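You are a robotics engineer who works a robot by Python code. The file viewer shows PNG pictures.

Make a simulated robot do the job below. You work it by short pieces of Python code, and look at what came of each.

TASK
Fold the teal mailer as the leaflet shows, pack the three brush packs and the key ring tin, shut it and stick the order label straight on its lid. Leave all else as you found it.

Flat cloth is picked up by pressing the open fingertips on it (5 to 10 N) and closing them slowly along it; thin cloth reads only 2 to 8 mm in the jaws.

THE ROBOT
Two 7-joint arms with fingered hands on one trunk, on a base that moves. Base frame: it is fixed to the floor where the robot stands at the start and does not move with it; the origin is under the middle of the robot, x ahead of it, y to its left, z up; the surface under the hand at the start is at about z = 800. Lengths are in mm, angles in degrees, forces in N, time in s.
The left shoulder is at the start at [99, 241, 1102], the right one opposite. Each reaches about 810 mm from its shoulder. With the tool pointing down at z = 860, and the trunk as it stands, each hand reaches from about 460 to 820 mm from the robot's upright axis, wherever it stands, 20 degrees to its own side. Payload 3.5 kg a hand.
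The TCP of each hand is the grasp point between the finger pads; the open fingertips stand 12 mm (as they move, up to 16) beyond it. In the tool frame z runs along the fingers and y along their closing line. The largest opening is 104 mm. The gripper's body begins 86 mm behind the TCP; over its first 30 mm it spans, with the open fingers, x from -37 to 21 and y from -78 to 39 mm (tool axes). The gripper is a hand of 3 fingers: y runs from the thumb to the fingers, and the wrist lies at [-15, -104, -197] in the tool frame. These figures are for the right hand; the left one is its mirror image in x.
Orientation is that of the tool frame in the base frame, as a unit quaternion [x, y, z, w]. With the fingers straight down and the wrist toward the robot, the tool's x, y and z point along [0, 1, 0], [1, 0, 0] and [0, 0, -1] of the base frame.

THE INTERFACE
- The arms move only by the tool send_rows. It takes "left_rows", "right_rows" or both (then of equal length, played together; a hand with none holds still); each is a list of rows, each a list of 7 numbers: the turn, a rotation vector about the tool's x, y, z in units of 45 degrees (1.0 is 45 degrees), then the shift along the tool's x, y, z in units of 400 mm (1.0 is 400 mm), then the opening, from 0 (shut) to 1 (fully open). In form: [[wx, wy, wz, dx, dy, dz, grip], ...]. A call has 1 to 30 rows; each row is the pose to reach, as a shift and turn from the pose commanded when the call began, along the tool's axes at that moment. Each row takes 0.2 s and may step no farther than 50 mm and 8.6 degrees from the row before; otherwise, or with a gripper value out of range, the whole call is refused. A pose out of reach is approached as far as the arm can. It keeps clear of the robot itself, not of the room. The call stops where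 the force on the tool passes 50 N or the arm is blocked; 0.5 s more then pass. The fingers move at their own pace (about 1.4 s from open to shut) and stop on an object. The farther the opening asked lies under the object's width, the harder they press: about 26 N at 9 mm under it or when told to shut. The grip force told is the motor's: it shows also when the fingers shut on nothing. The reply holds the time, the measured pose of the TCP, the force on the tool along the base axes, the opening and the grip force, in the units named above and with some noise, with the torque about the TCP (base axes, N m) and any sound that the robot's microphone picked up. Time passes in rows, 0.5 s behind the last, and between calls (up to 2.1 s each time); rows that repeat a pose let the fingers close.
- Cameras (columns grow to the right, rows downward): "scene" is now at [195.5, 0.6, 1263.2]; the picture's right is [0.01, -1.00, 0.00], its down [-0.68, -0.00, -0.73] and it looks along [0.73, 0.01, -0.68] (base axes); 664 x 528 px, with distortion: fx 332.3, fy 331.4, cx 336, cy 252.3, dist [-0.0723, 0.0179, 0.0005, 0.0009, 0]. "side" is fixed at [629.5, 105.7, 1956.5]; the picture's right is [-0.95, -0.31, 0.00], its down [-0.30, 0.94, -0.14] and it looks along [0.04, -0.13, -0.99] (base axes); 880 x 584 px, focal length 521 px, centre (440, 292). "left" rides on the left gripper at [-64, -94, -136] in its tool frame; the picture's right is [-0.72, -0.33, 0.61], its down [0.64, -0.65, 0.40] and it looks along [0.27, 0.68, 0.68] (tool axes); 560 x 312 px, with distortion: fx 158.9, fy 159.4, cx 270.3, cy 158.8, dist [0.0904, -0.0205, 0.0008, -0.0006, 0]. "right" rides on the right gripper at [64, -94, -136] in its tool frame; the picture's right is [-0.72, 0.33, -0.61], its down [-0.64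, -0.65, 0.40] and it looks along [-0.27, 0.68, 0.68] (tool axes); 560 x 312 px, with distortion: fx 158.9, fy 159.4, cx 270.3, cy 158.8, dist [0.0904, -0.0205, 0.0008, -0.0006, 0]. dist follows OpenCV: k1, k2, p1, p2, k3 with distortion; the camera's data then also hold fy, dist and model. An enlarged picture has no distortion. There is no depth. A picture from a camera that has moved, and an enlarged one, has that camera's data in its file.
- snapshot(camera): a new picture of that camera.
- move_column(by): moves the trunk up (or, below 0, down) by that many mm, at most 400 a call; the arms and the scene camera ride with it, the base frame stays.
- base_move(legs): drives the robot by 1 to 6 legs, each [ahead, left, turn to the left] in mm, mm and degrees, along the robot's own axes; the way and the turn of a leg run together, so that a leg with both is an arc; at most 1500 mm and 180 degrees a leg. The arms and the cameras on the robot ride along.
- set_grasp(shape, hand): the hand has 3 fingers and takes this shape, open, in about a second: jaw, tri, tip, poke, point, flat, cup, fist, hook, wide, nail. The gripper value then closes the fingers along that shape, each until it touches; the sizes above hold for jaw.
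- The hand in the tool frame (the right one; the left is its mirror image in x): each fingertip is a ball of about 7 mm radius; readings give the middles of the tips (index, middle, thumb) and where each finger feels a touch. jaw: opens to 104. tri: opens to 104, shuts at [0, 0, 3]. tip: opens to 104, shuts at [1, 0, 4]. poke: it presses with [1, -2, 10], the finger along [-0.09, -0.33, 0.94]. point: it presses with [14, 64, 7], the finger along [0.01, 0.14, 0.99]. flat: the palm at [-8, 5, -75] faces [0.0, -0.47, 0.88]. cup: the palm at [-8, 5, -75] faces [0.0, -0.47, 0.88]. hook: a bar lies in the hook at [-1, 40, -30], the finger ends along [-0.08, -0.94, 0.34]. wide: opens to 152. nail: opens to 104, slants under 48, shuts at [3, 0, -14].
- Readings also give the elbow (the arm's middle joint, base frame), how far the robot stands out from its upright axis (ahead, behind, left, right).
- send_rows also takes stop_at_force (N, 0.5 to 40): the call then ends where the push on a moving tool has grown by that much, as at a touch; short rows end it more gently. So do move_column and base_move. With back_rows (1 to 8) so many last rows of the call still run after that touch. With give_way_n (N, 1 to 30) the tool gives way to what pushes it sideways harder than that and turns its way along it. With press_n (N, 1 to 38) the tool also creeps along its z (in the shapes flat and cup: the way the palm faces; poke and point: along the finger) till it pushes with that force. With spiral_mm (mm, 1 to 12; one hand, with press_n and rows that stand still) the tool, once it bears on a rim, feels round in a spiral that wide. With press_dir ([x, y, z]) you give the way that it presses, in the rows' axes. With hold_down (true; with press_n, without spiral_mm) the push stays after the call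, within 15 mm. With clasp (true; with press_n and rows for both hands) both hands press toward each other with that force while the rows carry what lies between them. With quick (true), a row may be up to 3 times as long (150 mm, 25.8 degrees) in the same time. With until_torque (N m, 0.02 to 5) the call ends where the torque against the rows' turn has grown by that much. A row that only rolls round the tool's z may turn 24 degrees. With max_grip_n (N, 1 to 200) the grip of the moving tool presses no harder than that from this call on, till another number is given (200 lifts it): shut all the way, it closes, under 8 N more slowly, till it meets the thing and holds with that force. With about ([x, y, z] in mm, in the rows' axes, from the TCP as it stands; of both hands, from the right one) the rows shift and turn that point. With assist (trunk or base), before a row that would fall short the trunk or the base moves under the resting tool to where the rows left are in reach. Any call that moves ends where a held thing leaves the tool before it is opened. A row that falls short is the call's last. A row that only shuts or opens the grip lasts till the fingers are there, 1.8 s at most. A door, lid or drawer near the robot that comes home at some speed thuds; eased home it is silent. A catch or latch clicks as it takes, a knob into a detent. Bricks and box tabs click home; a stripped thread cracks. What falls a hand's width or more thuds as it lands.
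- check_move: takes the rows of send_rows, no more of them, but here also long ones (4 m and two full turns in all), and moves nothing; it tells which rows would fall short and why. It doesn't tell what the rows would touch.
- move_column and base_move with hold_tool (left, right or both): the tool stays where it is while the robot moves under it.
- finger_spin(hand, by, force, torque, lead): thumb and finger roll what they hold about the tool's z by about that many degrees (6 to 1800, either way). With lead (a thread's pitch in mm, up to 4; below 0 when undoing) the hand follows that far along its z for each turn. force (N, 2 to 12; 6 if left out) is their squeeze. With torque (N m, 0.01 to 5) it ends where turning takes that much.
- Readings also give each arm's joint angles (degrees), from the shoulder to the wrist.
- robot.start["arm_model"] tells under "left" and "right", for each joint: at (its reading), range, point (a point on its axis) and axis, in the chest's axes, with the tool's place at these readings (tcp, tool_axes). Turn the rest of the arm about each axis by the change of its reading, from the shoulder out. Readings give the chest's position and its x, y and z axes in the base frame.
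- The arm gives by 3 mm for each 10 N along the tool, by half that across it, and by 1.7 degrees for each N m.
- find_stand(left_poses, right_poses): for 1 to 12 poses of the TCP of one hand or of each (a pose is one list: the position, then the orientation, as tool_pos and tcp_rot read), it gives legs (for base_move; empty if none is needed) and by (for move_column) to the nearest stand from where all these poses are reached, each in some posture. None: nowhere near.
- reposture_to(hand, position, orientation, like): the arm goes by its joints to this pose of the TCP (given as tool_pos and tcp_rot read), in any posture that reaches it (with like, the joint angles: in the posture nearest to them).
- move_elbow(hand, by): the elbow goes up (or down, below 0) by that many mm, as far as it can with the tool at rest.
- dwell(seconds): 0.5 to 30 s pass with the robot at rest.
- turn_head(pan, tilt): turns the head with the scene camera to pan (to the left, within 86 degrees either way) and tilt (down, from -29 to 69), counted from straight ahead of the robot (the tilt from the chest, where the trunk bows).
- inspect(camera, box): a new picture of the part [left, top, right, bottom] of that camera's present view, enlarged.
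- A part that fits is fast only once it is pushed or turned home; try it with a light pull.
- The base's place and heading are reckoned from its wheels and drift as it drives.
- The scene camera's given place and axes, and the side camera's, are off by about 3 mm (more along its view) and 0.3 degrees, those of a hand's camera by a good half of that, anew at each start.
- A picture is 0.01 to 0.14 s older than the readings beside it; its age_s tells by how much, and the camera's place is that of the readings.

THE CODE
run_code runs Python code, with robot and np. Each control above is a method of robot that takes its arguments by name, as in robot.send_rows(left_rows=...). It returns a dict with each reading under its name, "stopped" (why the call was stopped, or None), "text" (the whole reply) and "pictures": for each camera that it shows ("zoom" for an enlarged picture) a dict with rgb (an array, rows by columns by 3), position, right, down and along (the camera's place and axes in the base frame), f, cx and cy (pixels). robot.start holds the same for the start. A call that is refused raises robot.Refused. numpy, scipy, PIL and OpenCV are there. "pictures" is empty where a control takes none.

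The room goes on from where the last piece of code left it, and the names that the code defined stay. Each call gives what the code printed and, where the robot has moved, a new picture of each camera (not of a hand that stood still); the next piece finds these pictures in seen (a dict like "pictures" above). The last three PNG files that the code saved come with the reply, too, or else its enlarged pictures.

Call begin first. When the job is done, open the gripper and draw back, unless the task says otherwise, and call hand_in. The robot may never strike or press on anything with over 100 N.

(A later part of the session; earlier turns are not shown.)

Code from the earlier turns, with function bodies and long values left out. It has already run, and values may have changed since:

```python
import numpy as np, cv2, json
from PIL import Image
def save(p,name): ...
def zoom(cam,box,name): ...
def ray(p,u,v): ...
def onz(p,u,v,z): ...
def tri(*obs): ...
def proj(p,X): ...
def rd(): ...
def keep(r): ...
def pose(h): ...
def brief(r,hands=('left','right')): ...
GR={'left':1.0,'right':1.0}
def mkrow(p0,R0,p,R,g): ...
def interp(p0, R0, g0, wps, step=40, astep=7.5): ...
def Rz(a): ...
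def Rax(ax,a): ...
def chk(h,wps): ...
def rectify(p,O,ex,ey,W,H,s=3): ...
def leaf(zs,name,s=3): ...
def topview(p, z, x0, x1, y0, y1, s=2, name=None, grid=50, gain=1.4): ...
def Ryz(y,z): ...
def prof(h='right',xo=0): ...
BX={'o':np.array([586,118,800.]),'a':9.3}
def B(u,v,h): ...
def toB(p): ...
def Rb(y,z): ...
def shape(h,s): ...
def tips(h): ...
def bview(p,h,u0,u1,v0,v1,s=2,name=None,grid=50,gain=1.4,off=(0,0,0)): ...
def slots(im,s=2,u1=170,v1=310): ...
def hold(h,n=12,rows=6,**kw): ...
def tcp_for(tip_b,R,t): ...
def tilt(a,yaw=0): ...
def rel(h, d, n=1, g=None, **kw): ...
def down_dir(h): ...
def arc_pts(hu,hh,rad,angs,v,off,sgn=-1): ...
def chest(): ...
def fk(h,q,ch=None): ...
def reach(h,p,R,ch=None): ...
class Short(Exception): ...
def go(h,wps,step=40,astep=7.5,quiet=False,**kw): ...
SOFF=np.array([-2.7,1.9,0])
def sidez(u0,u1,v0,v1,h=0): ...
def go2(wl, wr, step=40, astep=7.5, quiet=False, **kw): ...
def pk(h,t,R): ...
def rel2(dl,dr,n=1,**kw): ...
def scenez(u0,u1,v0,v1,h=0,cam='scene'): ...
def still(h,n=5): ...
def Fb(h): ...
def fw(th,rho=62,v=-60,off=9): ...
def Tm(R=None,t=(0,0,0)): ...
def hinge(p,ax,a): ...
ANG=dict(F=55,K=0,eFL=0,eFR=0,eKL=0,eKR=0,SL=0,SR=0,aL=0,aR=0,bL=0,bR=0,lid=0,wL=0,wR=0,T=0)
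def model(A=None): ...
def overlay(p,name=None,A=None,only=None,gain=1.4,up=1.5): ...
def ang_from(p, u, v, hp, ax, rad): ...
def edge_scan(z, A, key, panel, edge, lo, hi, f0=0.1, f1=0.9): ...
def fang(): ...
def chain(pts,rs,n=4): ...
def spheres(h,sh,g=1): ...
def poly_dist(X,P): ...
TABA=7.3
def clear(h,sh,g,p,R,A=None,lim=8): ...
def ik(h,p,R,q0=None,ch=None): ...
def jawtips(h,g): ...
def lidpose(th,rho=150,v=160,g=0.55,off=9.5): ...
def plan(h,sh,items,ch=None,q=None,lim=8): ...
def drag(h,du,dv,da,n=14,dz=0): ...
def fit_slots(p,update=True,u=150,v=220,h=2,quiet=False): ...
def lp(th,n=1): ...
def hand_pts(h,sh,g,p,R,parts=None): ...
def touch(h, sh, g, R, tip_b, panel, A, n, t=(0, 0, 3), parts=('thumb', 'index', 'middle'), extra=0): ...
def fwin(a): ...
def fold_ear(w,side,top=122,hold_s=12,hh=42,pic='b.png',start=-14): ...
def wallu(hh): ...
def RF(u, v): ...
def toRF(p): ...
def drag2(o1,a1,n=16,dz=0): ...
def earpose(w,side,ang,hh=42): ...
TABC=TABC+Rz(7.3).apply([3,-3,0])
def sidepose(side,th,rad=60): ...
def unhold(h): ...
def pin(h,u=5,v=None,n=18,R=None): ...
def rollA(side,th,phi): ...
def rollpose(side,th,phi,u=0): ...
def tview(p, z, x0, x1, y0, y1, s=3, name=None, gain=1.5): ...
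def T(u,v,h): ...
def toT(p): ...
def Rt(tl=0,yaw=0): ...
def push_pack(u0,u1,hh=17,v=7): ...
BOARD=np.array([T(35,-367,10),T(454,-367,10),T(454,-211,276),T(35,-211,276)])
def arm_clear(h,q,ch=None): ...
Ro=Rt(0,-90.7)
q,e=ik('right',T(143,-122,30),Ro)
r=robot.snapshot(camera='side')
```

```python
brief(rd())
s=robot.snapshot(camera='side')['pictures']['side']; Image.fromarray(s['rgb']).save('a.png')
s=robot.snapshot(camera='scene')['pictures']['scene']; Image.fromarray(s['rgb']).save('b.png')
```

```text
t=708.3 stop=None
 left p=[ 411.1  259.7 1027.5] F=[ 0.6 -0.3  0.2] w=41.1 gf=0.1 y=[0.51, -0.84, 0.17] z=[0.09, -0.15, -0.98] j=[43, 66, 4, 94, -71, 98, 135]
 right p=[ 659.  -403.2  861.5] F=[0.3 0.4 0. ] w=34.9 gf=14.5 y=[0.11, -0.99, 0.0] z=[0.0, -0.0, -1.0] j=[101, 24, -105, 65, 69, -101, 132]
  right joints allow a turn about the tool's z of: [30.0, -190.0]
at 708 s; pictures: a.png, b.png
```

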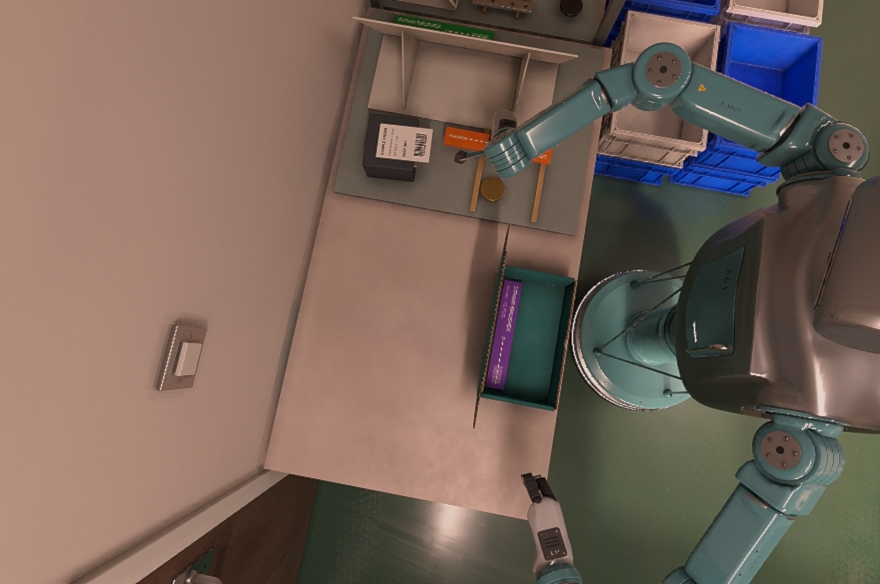

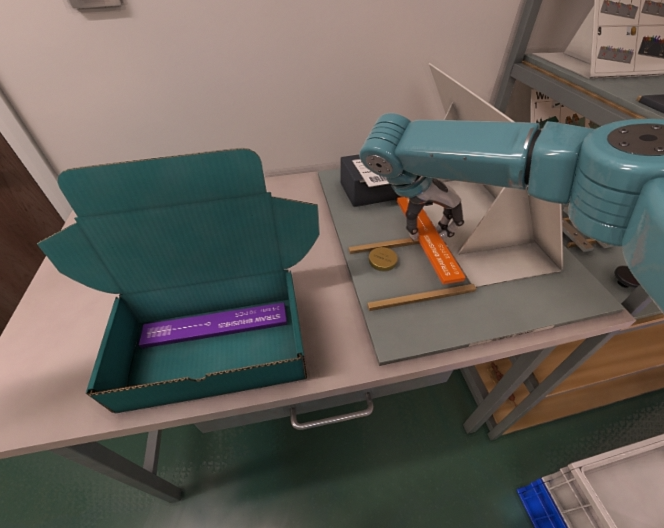

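```python
w=[(T(140,-115,95),Rt(0,-90.7),0.2),(T(50,-40,130),Rt(0,-88),0.2),(T(40,-40,130),Rt(0,-45),0.2),(T(40,-40,130),Rt(0,0),0.2)]
q=None
for x in w:
    q,e=ik('right',x[0],x[1],q); print(np.round(q),round(e,1),round(reach('right',x[0],x[1])),arm_clear('right',q))
chk('right',w)
```

```text
[ 112.   22. -119.   69.   82.  -97.  134.] 0.0 512 ({'fore/board': 85, 'upper/board': 110, 'post': 219}, array([ -94.5, -162.9,  372.2]))
[ 126.   19. -125.   95.   97.  -97.  154.] 0.0 434 ({'fore/board': 159, 'upper/board': 169, 'post': 234}, array([-109.1, -150.3,  440.2]))
[ 123.   35. -116.  118.   69.  -92.  126.] 0.0 350 ({'fore/board': 141, 'upper/board': 162, 'post': 165}, array([-134.1, -227. ,  415. ]))
[ 110.   55. -101.  126.   56.  -73.   77.] 0.0 317 ({'fore/board': 122, 'upper/board': 196, 'post': 124}, array([-187.8, -304.9,  354.4]))
every row is in reach
right fingertips at the last pose, as now bent (base frame): [[567.0, -327.0, 925.0], [569.0, -343.0, 925.0], [519.0, -338.0, 927.0]]
at 708 s; pictures: scene, side
```

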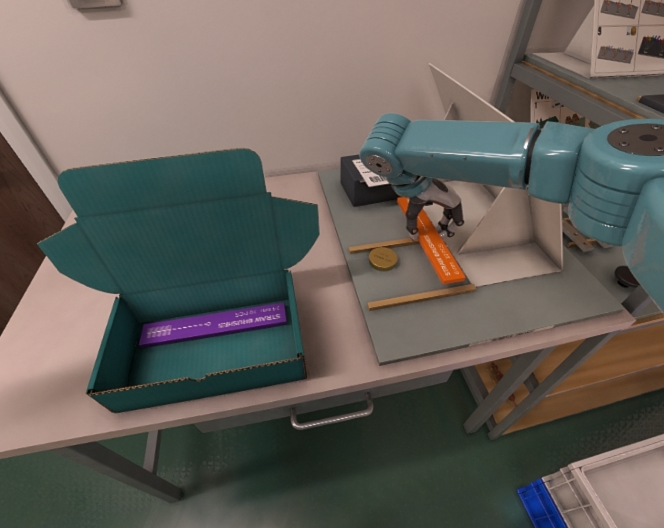

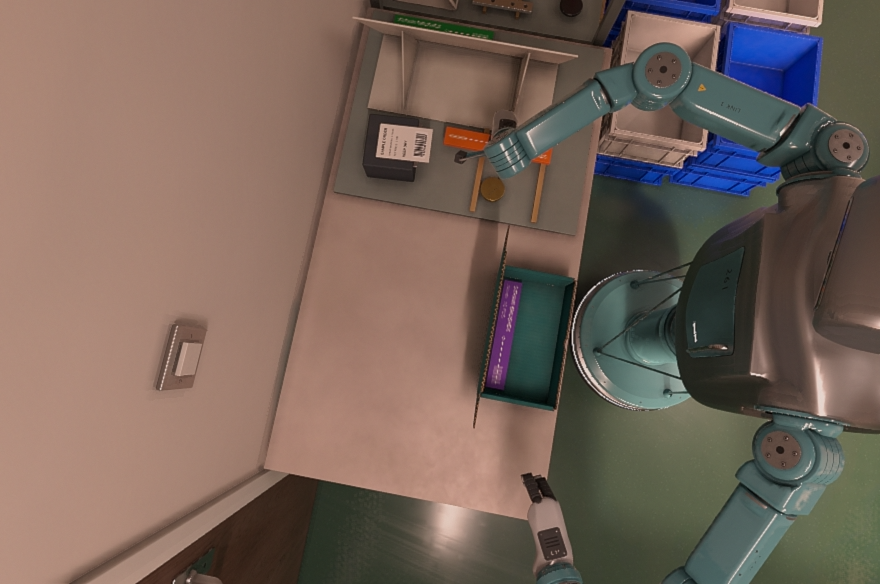

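```python
go('right',w[:3],step=30,astep=6)
r=keep(robot.base_move(legs=[[-95,90,0]])); brief(r)
print([l for l in r['text'].split('\n') if l.startswith(('robot x','chest'))], toT(pose('right')[0]), toB(pose('right')[0]))
```

```text
t=711.8 stop=None
 right p=[ 543.8 -334.6  929.3] F=[-0.2 -0.6 -1.4] w=34.9 gf=14.3 y=[0.79, -0.61, -0.0] z=[-0.01, -0.0, -1.0] j=[124, 35, -117, 118, 70, -91, 126]
  right joints allow a turn about the tool's z of: [70.0, -260.0]
t=713.8 stop=None
 left p=[ 299.2  342.8 1027.7] F=[ 0.7 -0.1 -0.3] w=41.1 gf=0.0 y=[0.52, -0.84, 0.17] z=[0.09, -0.15, -0.99] j=[43, 66, 4, 94, -71, 98, 135]
 right p=[ 434.3 -253.   928.6] F=[ 0.2 -0.4 -0.6] w=34.9 gf=14.2 y=[0.79, -0.61, -0.0] z=[-0.01, -0.0, -1.0] j=[124, 35, -117, 118, 70, -91, 126]
['robot x, y, heading: [-97.4, -112.0, 7.1]', 'chest position: [-27.0, -103.1, 1132.8]', 'chest axes: [[0.9739, 0.1196, -0.1929], [-0.1219, 0.9925, -0.0001], [0.1915, 0.0236, 0.9812]]'] [-59.3  54.9 128.6] [ -71.6 -234.5  128.6]
at 714 s; pictures: scene, right, left, side
```

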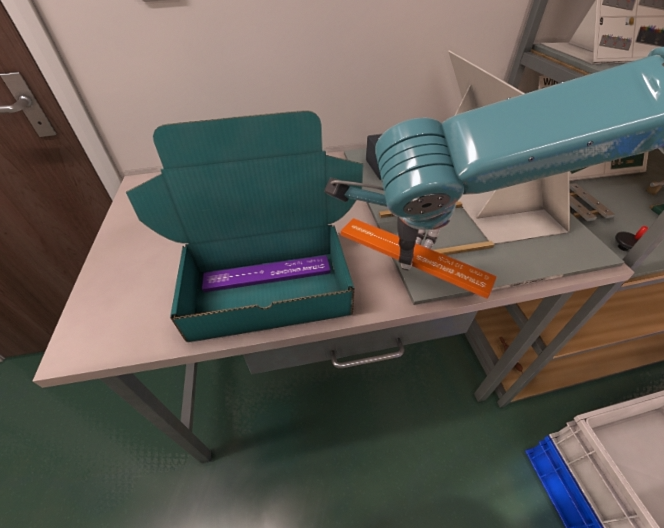

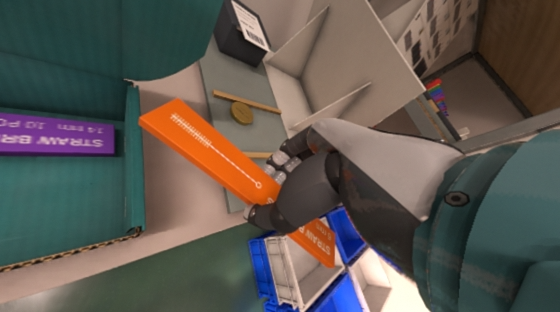

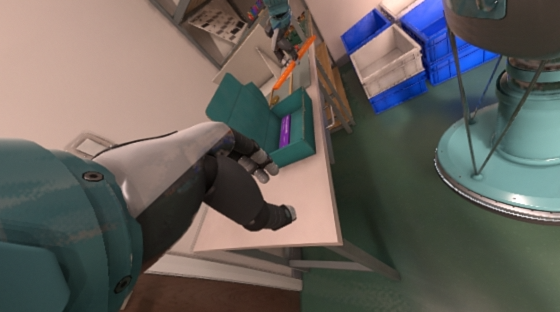

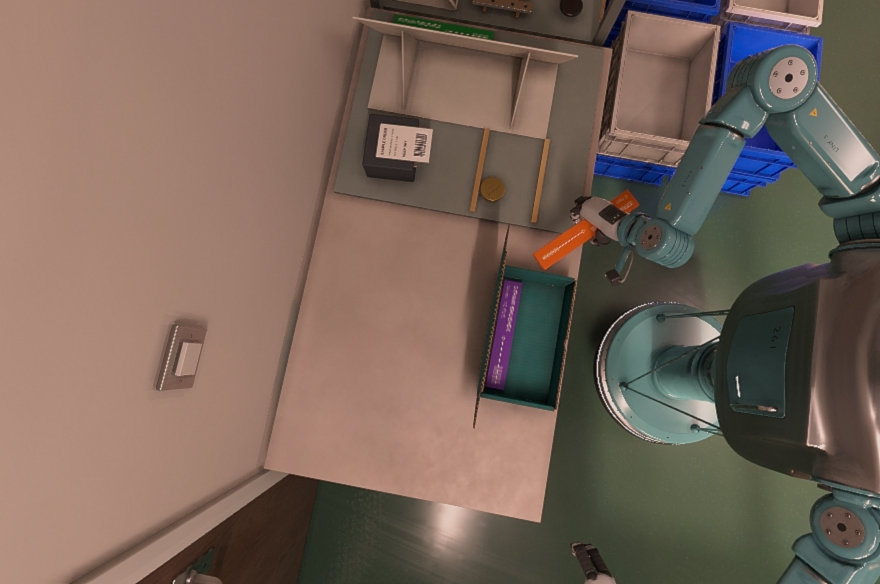

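```python
w=[(B(-45,-120,125),tilt(0,-10),0.2),(B(-20,0,115),tilt(0,0),0.2)]
plan('right','jaw',[('a',w[0],None),('b',w[1],None),('c',(B(-20,0,14),tilt(0,0),0.47),None)])
go('right',w,step=30,astep=6)
p=robot.snapshot(camera='right')['pictures']['right']
overlay(p,'a.png',only=['F','K','SL','SR','IL','IR','lid'],up=2.5)
z=sidez(-100,120,-170,170,100); overlay(z,'b.png',only=['F','K','SL','SR','IL','IR'],up=1.2)
```

```text
a reach 374 err 0 [113, 27, -105, 112, 59, -81, 99] []
b reach 447 err 0 [107, 8, -100, 91, 58, -78, 89] []
c reach 462 err 0 [89, 7, -98, 87, 41, -77, 89] ['thumb/floor 1', 'thumb/table 4', 'index/floor -0', 'index/table 3', 'middle/floor -0', 'middle/table 2']
t=716.5 stop=None
 right p=[455.9 -15.9 914.5] F=[ 1.4 -0.1 -0.2] w=34.9 gf=13.4 y=[0.99, 0.13, 0.0] z=[0.0, -0.0, -1.0] j=[115, 6, -110, 92, 65, -70, 94]
  right joints allow a turn about the tool's z of: [80.0, -120.0]
at 717 s; pictures: scene, right, side, a.png, b.png
```

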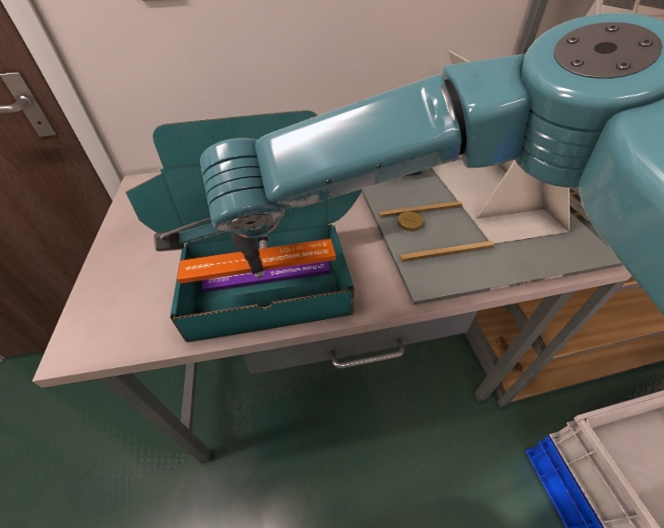

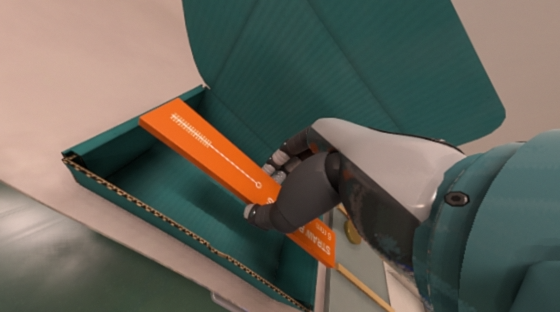

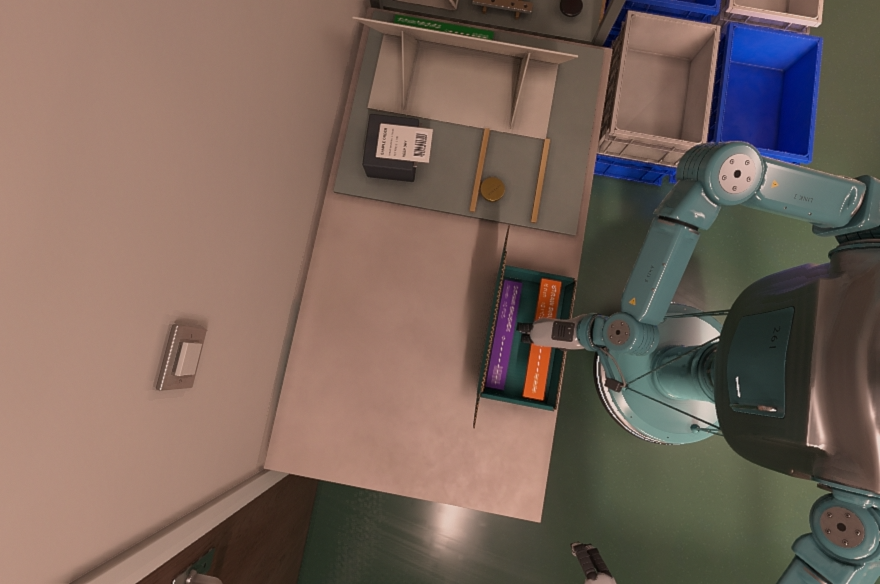

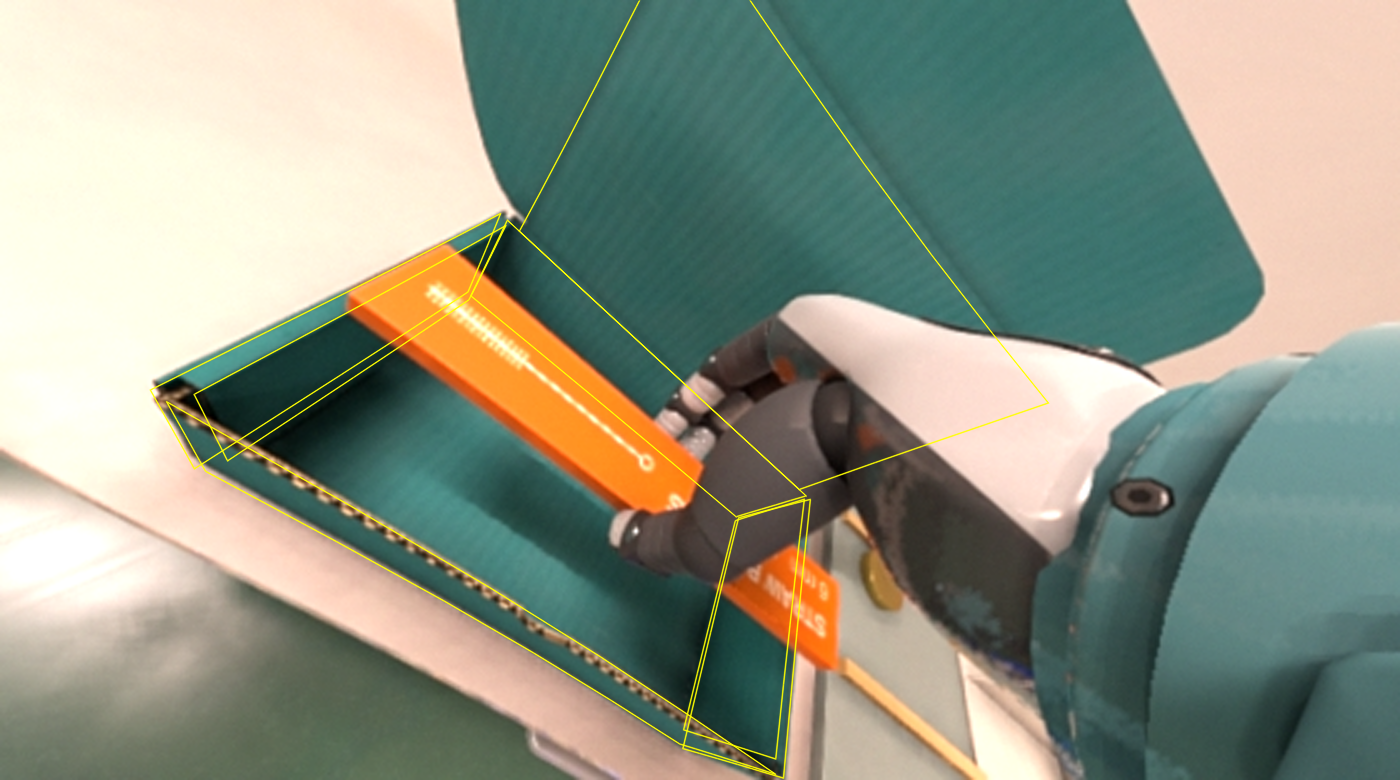

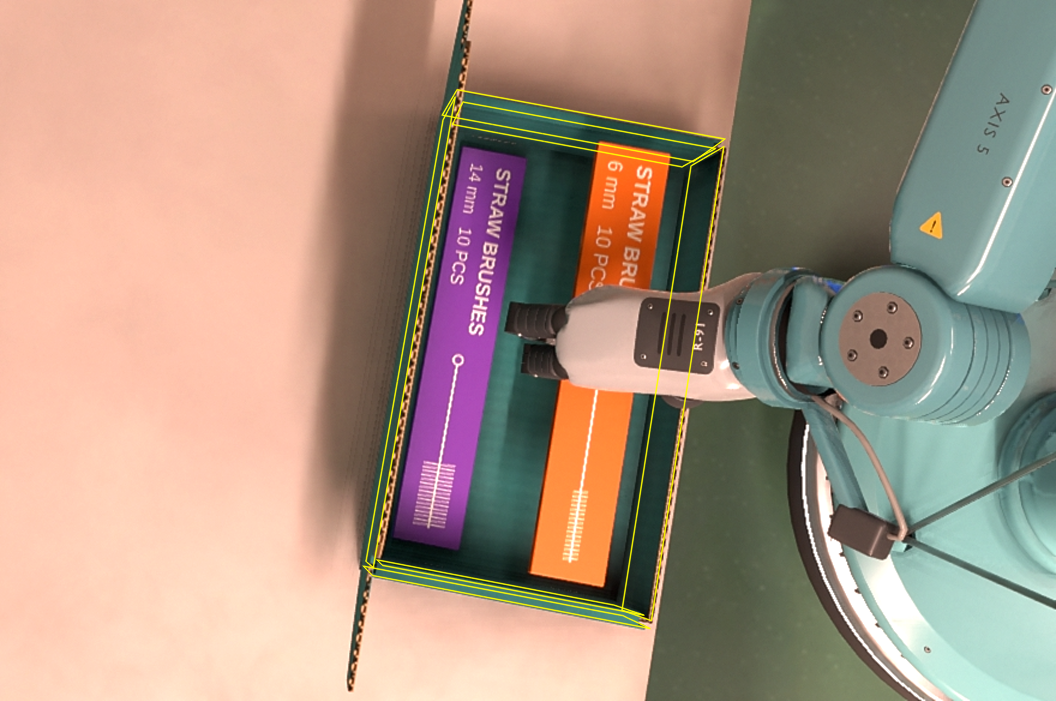

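```python
go('right',[(B(-18,0,88),tilt(0,0),0.2,3)],quiet=True)
z=sidez(-100,120,-170,170,100)
a=bview(z,91.5,-90,90,-150,150,3,grid=20); b=bview(z,75,-90,90,-150,150,3,grid=20)
Image.fromarray(np.vstack([a,b])).save('a.png')
```

```text
at 718 s; pictures: scene, right, side, a.png
```

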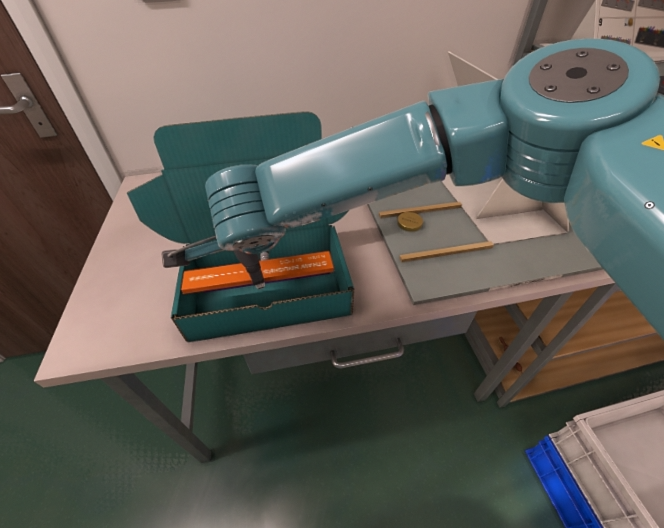

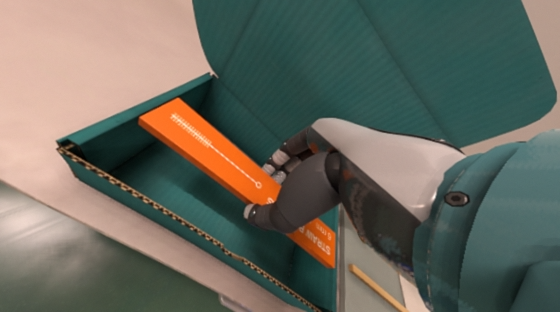

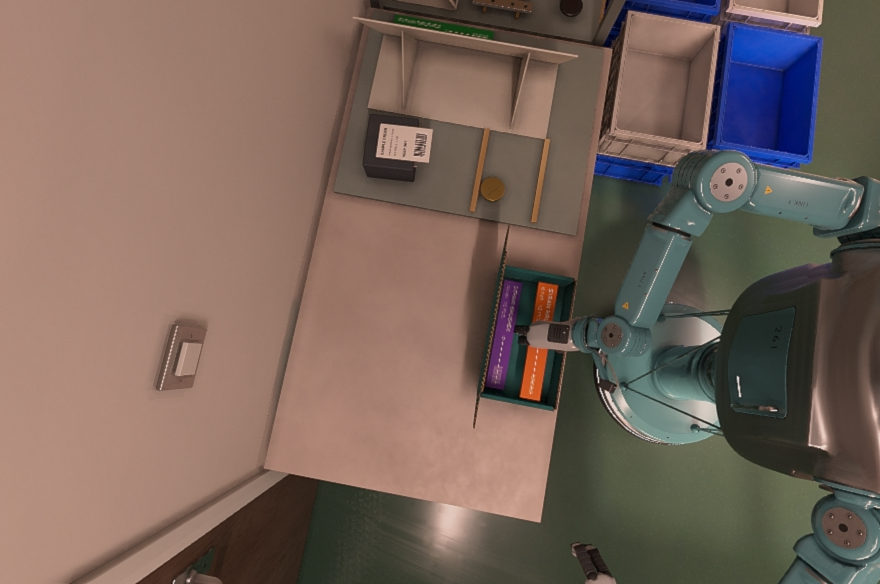

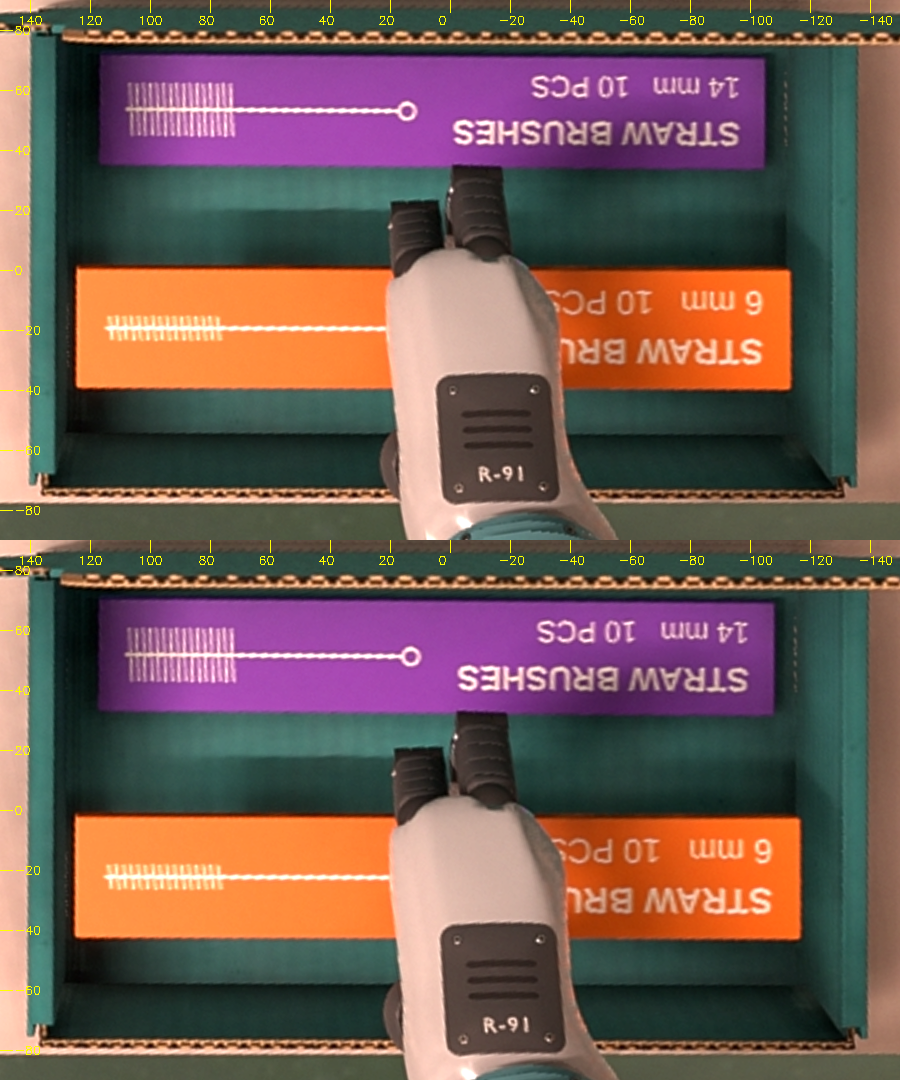

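```python
go('right',[(B(-18,-5,80),tilt(0,0),0.2,2),(B(-18,-5,26),tilt(0,0),0.2,6)],quiet=True,stop_at_force=4)
r=go('right',[(B(-18,-5,10),tilt(0,0),0.2,8)],stop_at_force=1.5)
print(toB(pose('right')[0]))
z=sidez(-100,120,-170,170,100)
a=bview(z,17,-90,90,-150,150,3,'a.png',grid=20)
```

```text
t=722.7 stop=stopped in row 8 (right hand): the force on the tool changed by as much as was asked; the commanded pose now lies on the row's line, as far along as the tool got
 right p=[459.3 -21.1 815.5] F=[0.5 0.5 0.6] w=34.9 gf=14.4 y=[0.99, 0.12, 0.01] z=[0.01, 0.0, -1.0] j=[105, 4, -118, 88, 54, -64, 101]
  right joints allow a turn about the tool's z of: [70.0, -50.0] | stopped in row 8 (right hand): the force on the tool changed by as much as was asked; the commanded pose now lies on the row's line, as far along as the tool got
[-17.8  -7.6  15.5]
at 723 s; pictures: scene, right, side, a.png
```

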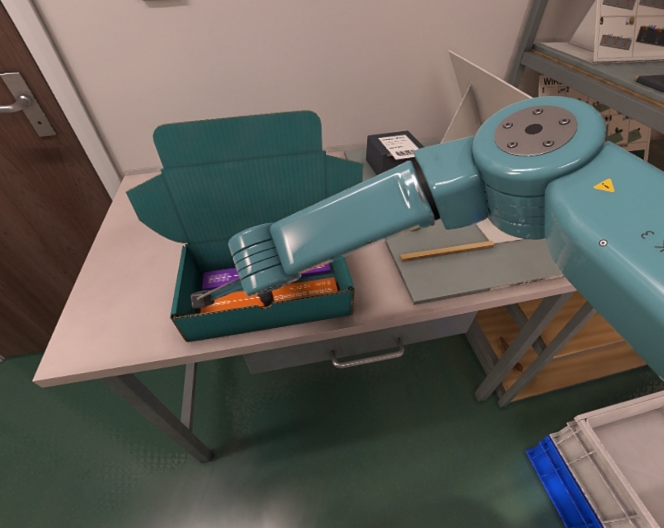

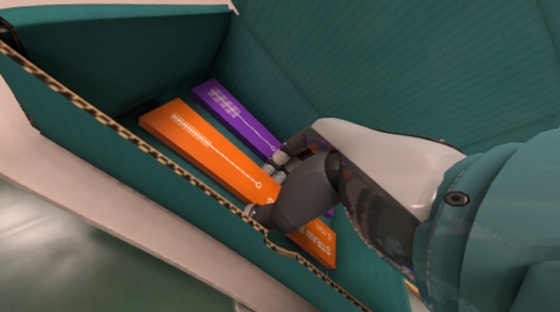

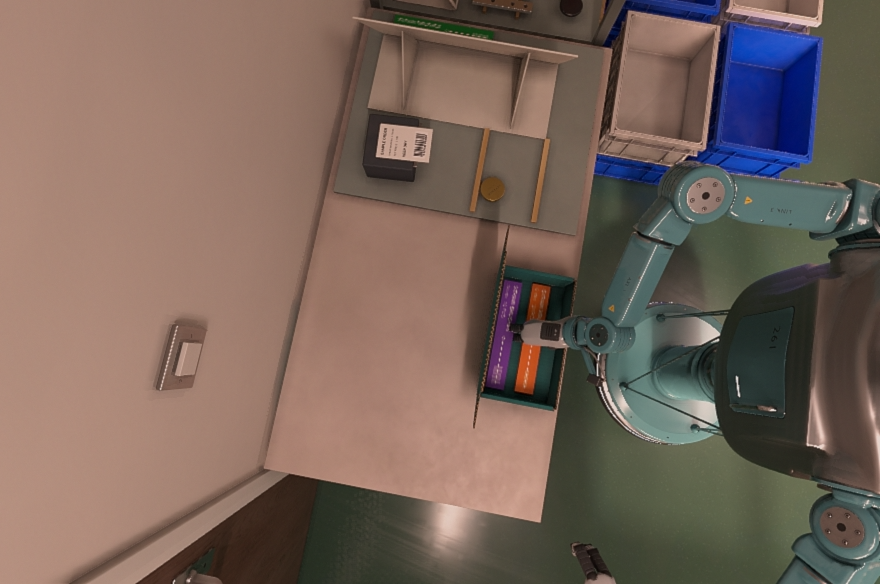

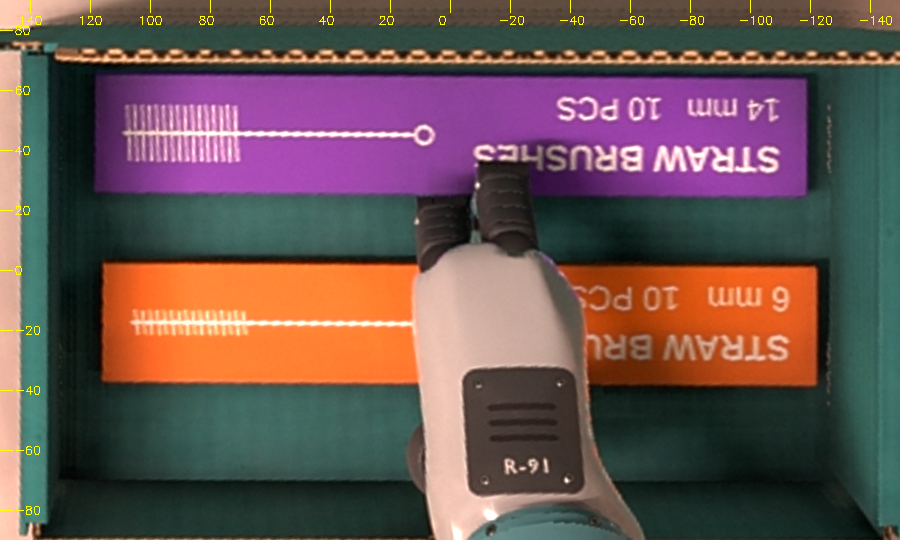

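```python
r=rel('right',[0,3,0.5],2)
r=rel('right',[0,0,-4],4,stop_at_force=2); brief(r,('right',)); print(toB(pose('right')[0]))
r=rel('right',[0,0,0.5],5,g=0.47); brief(r,('right',))
r=rel('right',[0,0,45],5); 
z=sidez(-100,120,-170,170,100)
a=bview(z,17,-90,90,-150,150,3,'a.png',grid=20)
```

```text
t=724.5 stop=stopped in row 3 (right hand): the force on the tool changed by as much as was asked; the commanded pose now lies on the row's line, as far along as the tool got
 right p=[459.7 -16.9 815.1] F=[-0.6  0.1 -0.3] w=34.9 gf=13.9 y=[0.99, 0.12, 0.0] z=[0.0, 0.0, -1.0] j=[105, 3, -117, 87, 54, -64, 101]
  right joints allow a turn about the tool's z of: [70.0, -50.0] | stopped in row 3 (right hand): the force on the tool changed by as much as was asked; the commanded pose now lies on the row's line, as far along as the tool got
[-16.8  -3.4  15.1]
t=726.7 stop=None
 right p=[458.6 -17.8 814.5] F=[0.7 0.5 0.5] w=41.5 gf=0.8 y=[0.99, 0.12, 0.0] z=[0.0, 0.0, -1.0] j=[105, 4, -117, 87, 54, -64, 101]
  right joints allow a turn about the tool's z of: [70.0, -50.0]
at 728 s; pictures: scene, right, side, a.png
```

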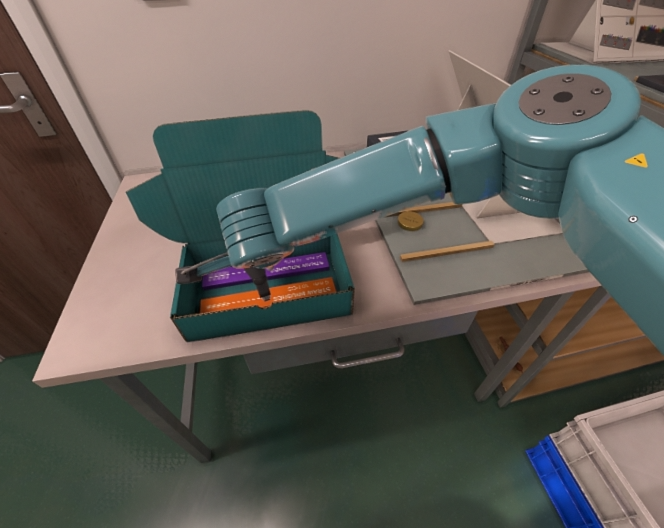

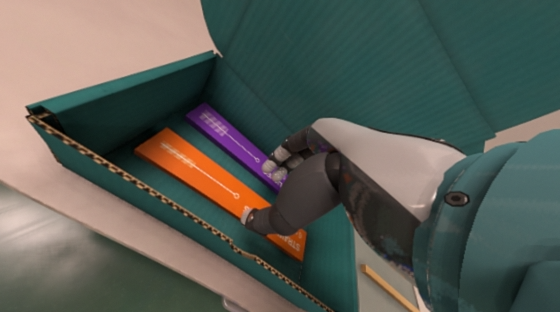

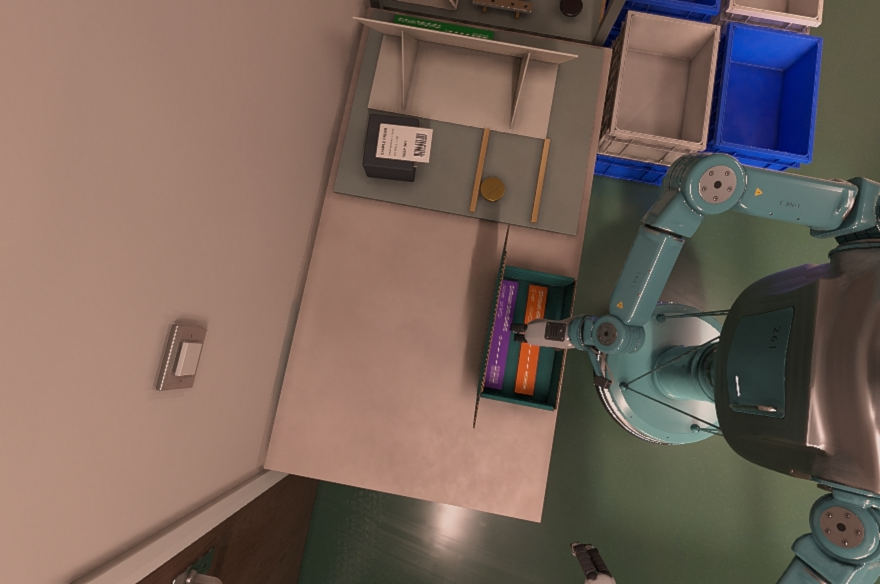

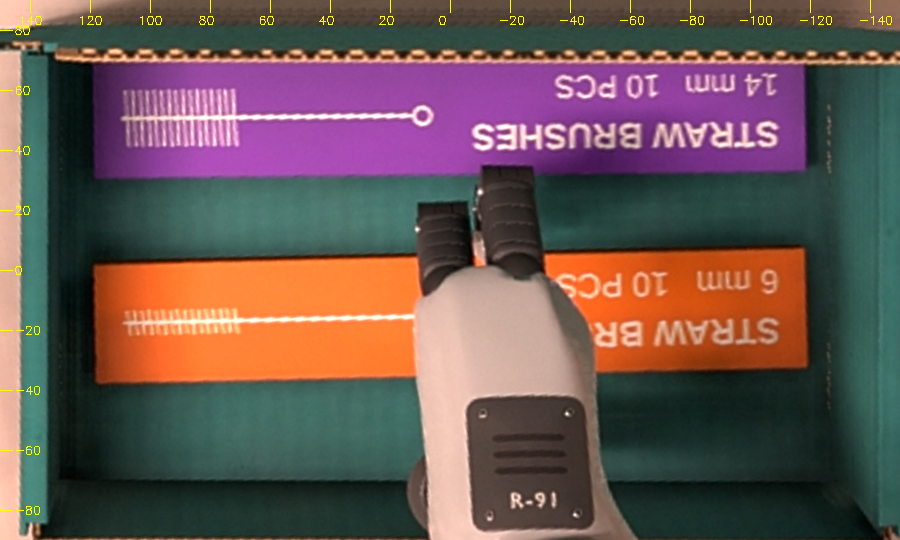

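```python
for tl in (-15,-22):
    R_=tilt(tl,0)
    plan('right','jaw',[('hi',(B(-40,3,60),R_,0),None),('s',(B(-54,3,17),R_,0),None),('e',(B(-22,3,17),R_,0),None)],lim=14)
    for t in jawtips('right',0): print(toB(B(-54,3,17)+R_.apply(t)))
```

```text
hi reach 480 err 0 [100, 6, -99, 81, 69, -76, 79] []
s reach 475 err 0 [93, 6, -97, 82, 61, -77, 81] ['thumb/floor 5', 'thumb/F -1', 'thumb/table 8', 'index/floor 1', 'index/table 4', 'middle/floor 1', 'middle/table 4']
e reach 502 err 0 [91, 4, -94, 73, 61, -75, 74] ['thumb/floor 5', 'thumb/table 8', 'index/floor 1', 'index/table 4', 'middle/floor 1', 'middle/table 4']
[-48.3   9.   11.3]
[-48.3  -8.   11.3]
[-61.5   3.   15.9]
hi reach 503 err 0 [100, 3, -98, 72, 77, -77, 71] []
s reach 497 err 0 [93, 4, -97, 75, 70, -77, 74] ['thumb/floor 6', 'thumb/F 6', 'thumb/table 9', 'index/floor 0', 'index/table 3', 'middle/floor 0', 'middle/table 3']
e reach 524 err 0 [92, 1, -94, 64, 70, -76, 66] ['thumb/floor 6', 'thumb/table 9', 'index/floor 0', 'index/table 3', 'middle/floor 0', 'middle/table 3']
[-49.    9.   10.7]
[-49.   -8.   10.7]
[-61.6   3.   16.8]
at 728 s; pictures: none, as the robot has not moved
```

```python
R_=tilt(-23,0)
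go('right',[(B(-30,-1,75),tilt(-10,0),0,7),(B(-52,-1,45),R_,0,4)],quiet=True)
r=go('right',[(B(-56,-1,30),R_,0,3),(B(-56,-1,18),R_,0,4)],stop_at_force=2); print(toB(pose('right')[0]))
r=go('right',[(B(-26,-1,18),R_,0,8)],stop_at_force=2.5); print(toB(pose('right')[0]),tips('right'))
r=rel('right',[-8,0,3],1); go('right',[(B(-34,-1,60),R_,0),(B(-30,-10,130),tilt(0,0),0)],quiet=True)
z=sidez(-100,120,-170,170,100)
a=bview(z,17,-90,90,-150,150,3,'a.png',grid=20)
```

```text
t=733.0 stop=stopped in row 7 (right hand): the force on the tool changed by as much as was asked; the commanded pose now lies on the row's line, as far along as the tool got
 right p=[420.7 -20.9 821.1] F=[-1.2  0.7  0. ] w=0.0 gf=13.6 y=[0.91, 0.12, -0.39] z=[-0.39, -0.06, -0.92] j=[102, 3, -109, 75, 82, -68, 75]
  right joints allow a turn about the tool's z of: [50.0, -90.0] | stopped in row 7 (right hand): the force on the tool changed by as much as was asked; the commanded pose now lies on the row's line, as far along as the tool got
[-56.   -2.5  21.1]
t=734.6 stop=stopped in row 6 (right hand): the force on the tool changed by as much as was asked; the commanded pose now lies on the row's line, as far along as the tool got
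 right p=[437.  -16.  819.1] F=[ 1.5 -0.4  2.8] w=0.0 gf=14.2 y=[0.91, 0.11, -0.39] z=[-0.39, -0.05, -0.92] j=[101, 2, -108, 70, 83, -68, 72]
  right joints allow a turn about the tool's z of: [50.0, -90.0] | stopped in row 6 (right hand): the force on the tool changed by as much as was asked; the commanded pose now lies on the row's line, as far along as the tool got
[-39.3   0.3  19.1] [[-38.6   6.9  14.2]
 [-40.  -10.   18.1]
 [-43.    0.6  19.4]]
at 737 s; pictures: scene, right, side, a.png
```

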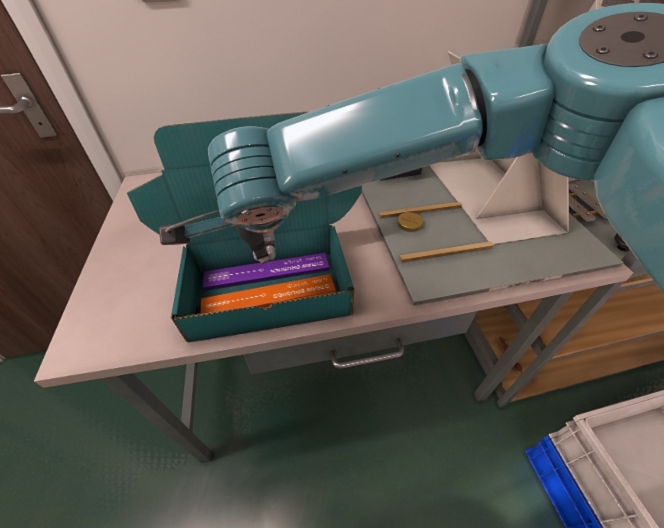

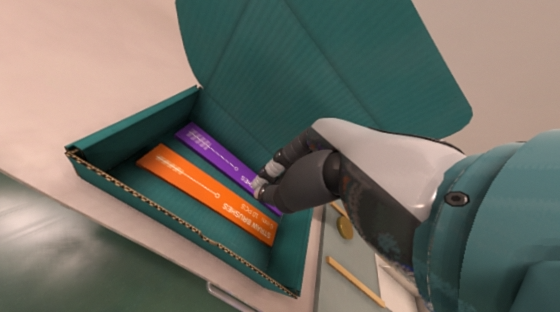

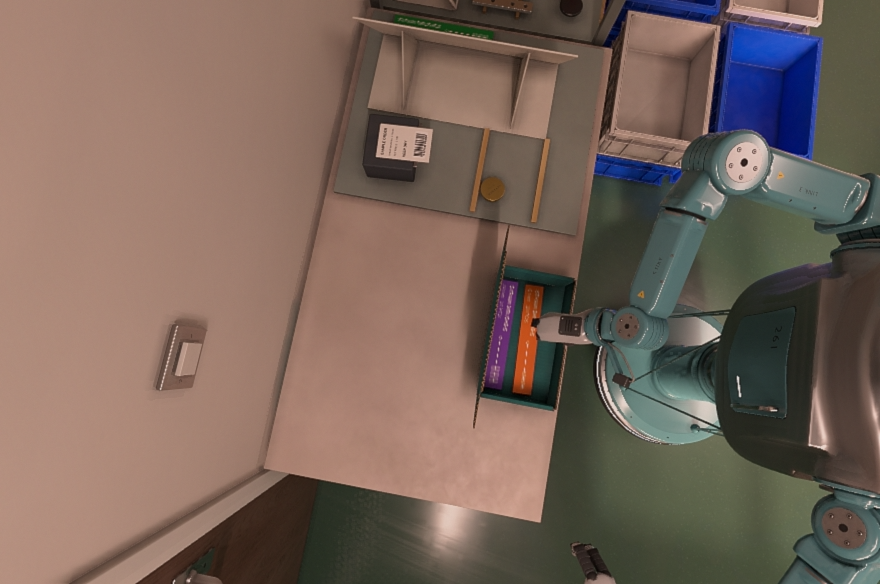

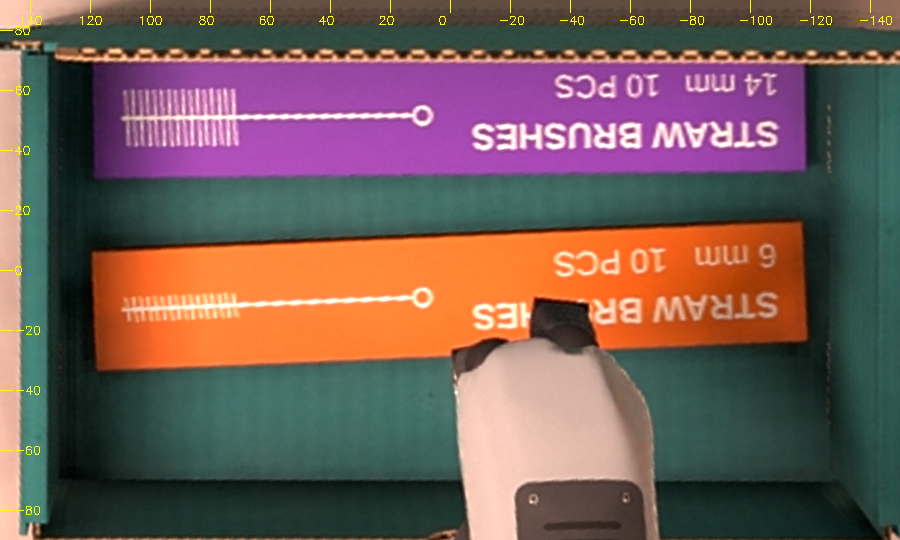

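```python
R_=tilt(-14,0)
go('right',[(B(-40,6,60),R_,0,4),(B(-47,6,32),R_,0,4)],quiet=True)
r=go('right',[(B(-47,6,17),R_,0,5)],stop_at_force=4,quiet=True); print(toB(pose('right')[0]),r['stopped'])
r=go('right',[(B(-21,6,17),R_,0,8)],stop_at_force=5); print(toB(pose('right')[0]),tips('right'))
r=rel('right',[-8,0,3],1); go('right',[(B(-30,0,60),R_,0),(B(-40,-20,140),tilt(0,0),0)],quiet=True)
z=sidez(-100,120,-170,170,100)
a=bview(z,17,-90,90,-150,150,3,'a.png',grid=20)
```

```text
[-46.1   8.6  18.2] None
t=742.3 stop=None
 right p=[454.   -8.7 818.9] F=[-1.8  0.   4. ] w=0.0 gf=14.1 y=[0.96, 0.13, -0.24] z=[-0.24, -0.03, -0.97] j=[102, 1, -111, 74, 73, -64, 80]
  right joints allow a turn about the tool's z of: [50.0, -90.0]
[-21.5   5.4  18.9] [[-20.1  12.   14.1]
 [-22.4  -4.8  17.4]
 [-25.3   5.7  18.6]]
at 744 s; pictures: scene, right, side, a.png
```

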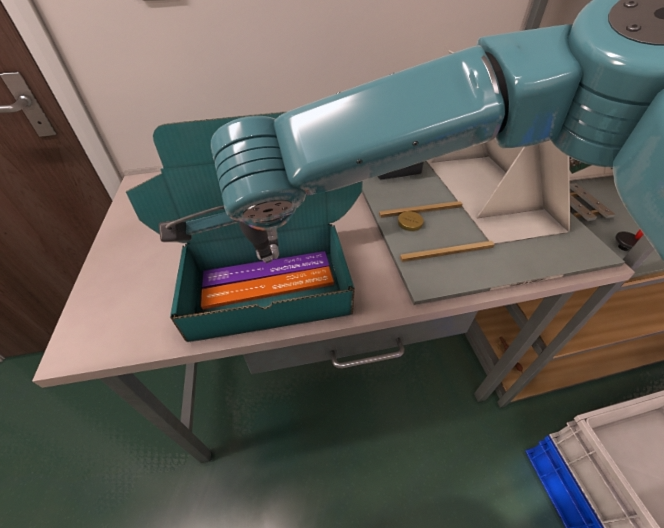

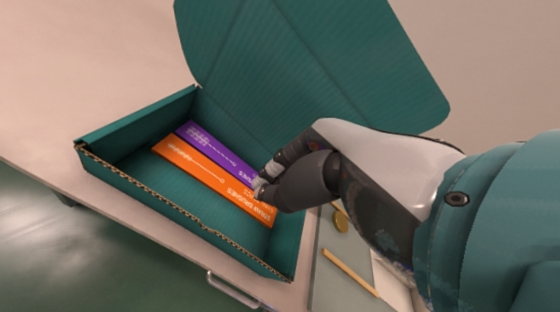

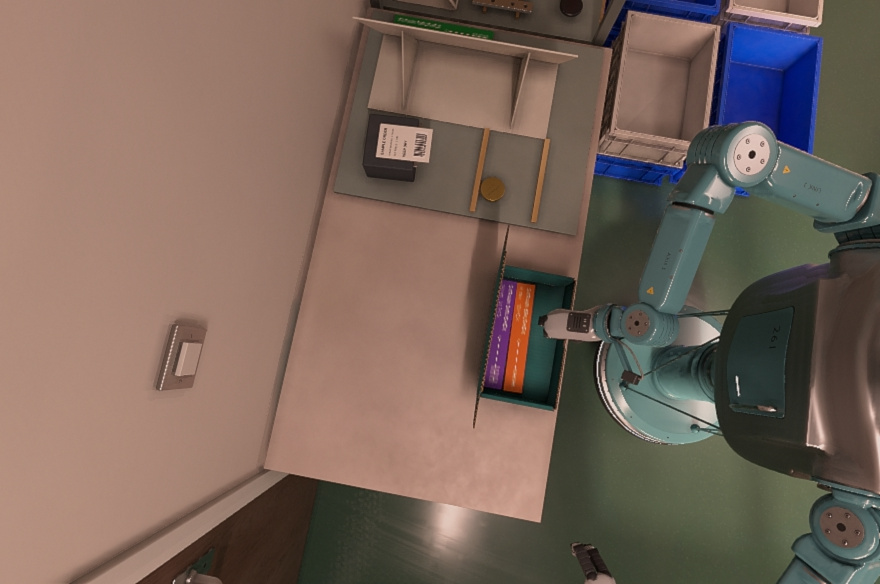

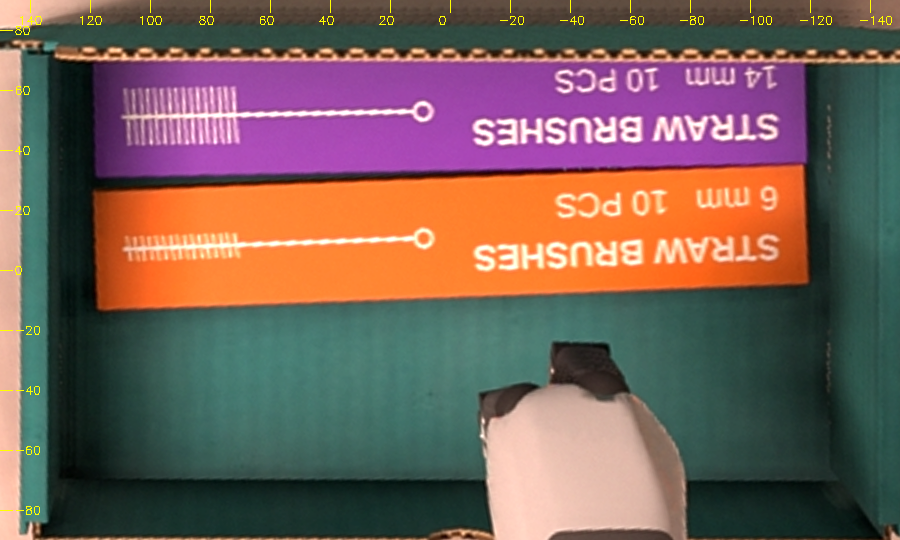

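```python
z=robot.inspect(camera='side',box=[340,0,640,150])['pictures']['zoom']; z=dict(z); z['position']=np.array(z['position'])-SOFF
Image.fromarray(np.clip(z['rgb']*1.5,0,255).astype(np.uint8)).save('a.png')
tview(z,20,-80,520,-480,-180,2,'b.png')
p=robot.inspect(camera='scene',box=[420,0,664,330])['pictures']['zoom']; save(p,'c.png')
print(BOARD, [toT(b) for b in BOARD], TABC, TABA)
```

```text
[[ 580.7 -659.7  810. ]
 [ 996.4 -607.2  810. ]
 [ 976.9 -452.4 1076. ]
 [ 561.2 -504.9 1076. ]] [array([  35., -367.,   10.]), array([ 454., -367.,   10.]), array([ 454., -211.,  276.]), array([  35., -211.,  276.])] [329.4 349.4 800. ] 7.3
at 744 s; pictures: a.png, b.png, c.png
```

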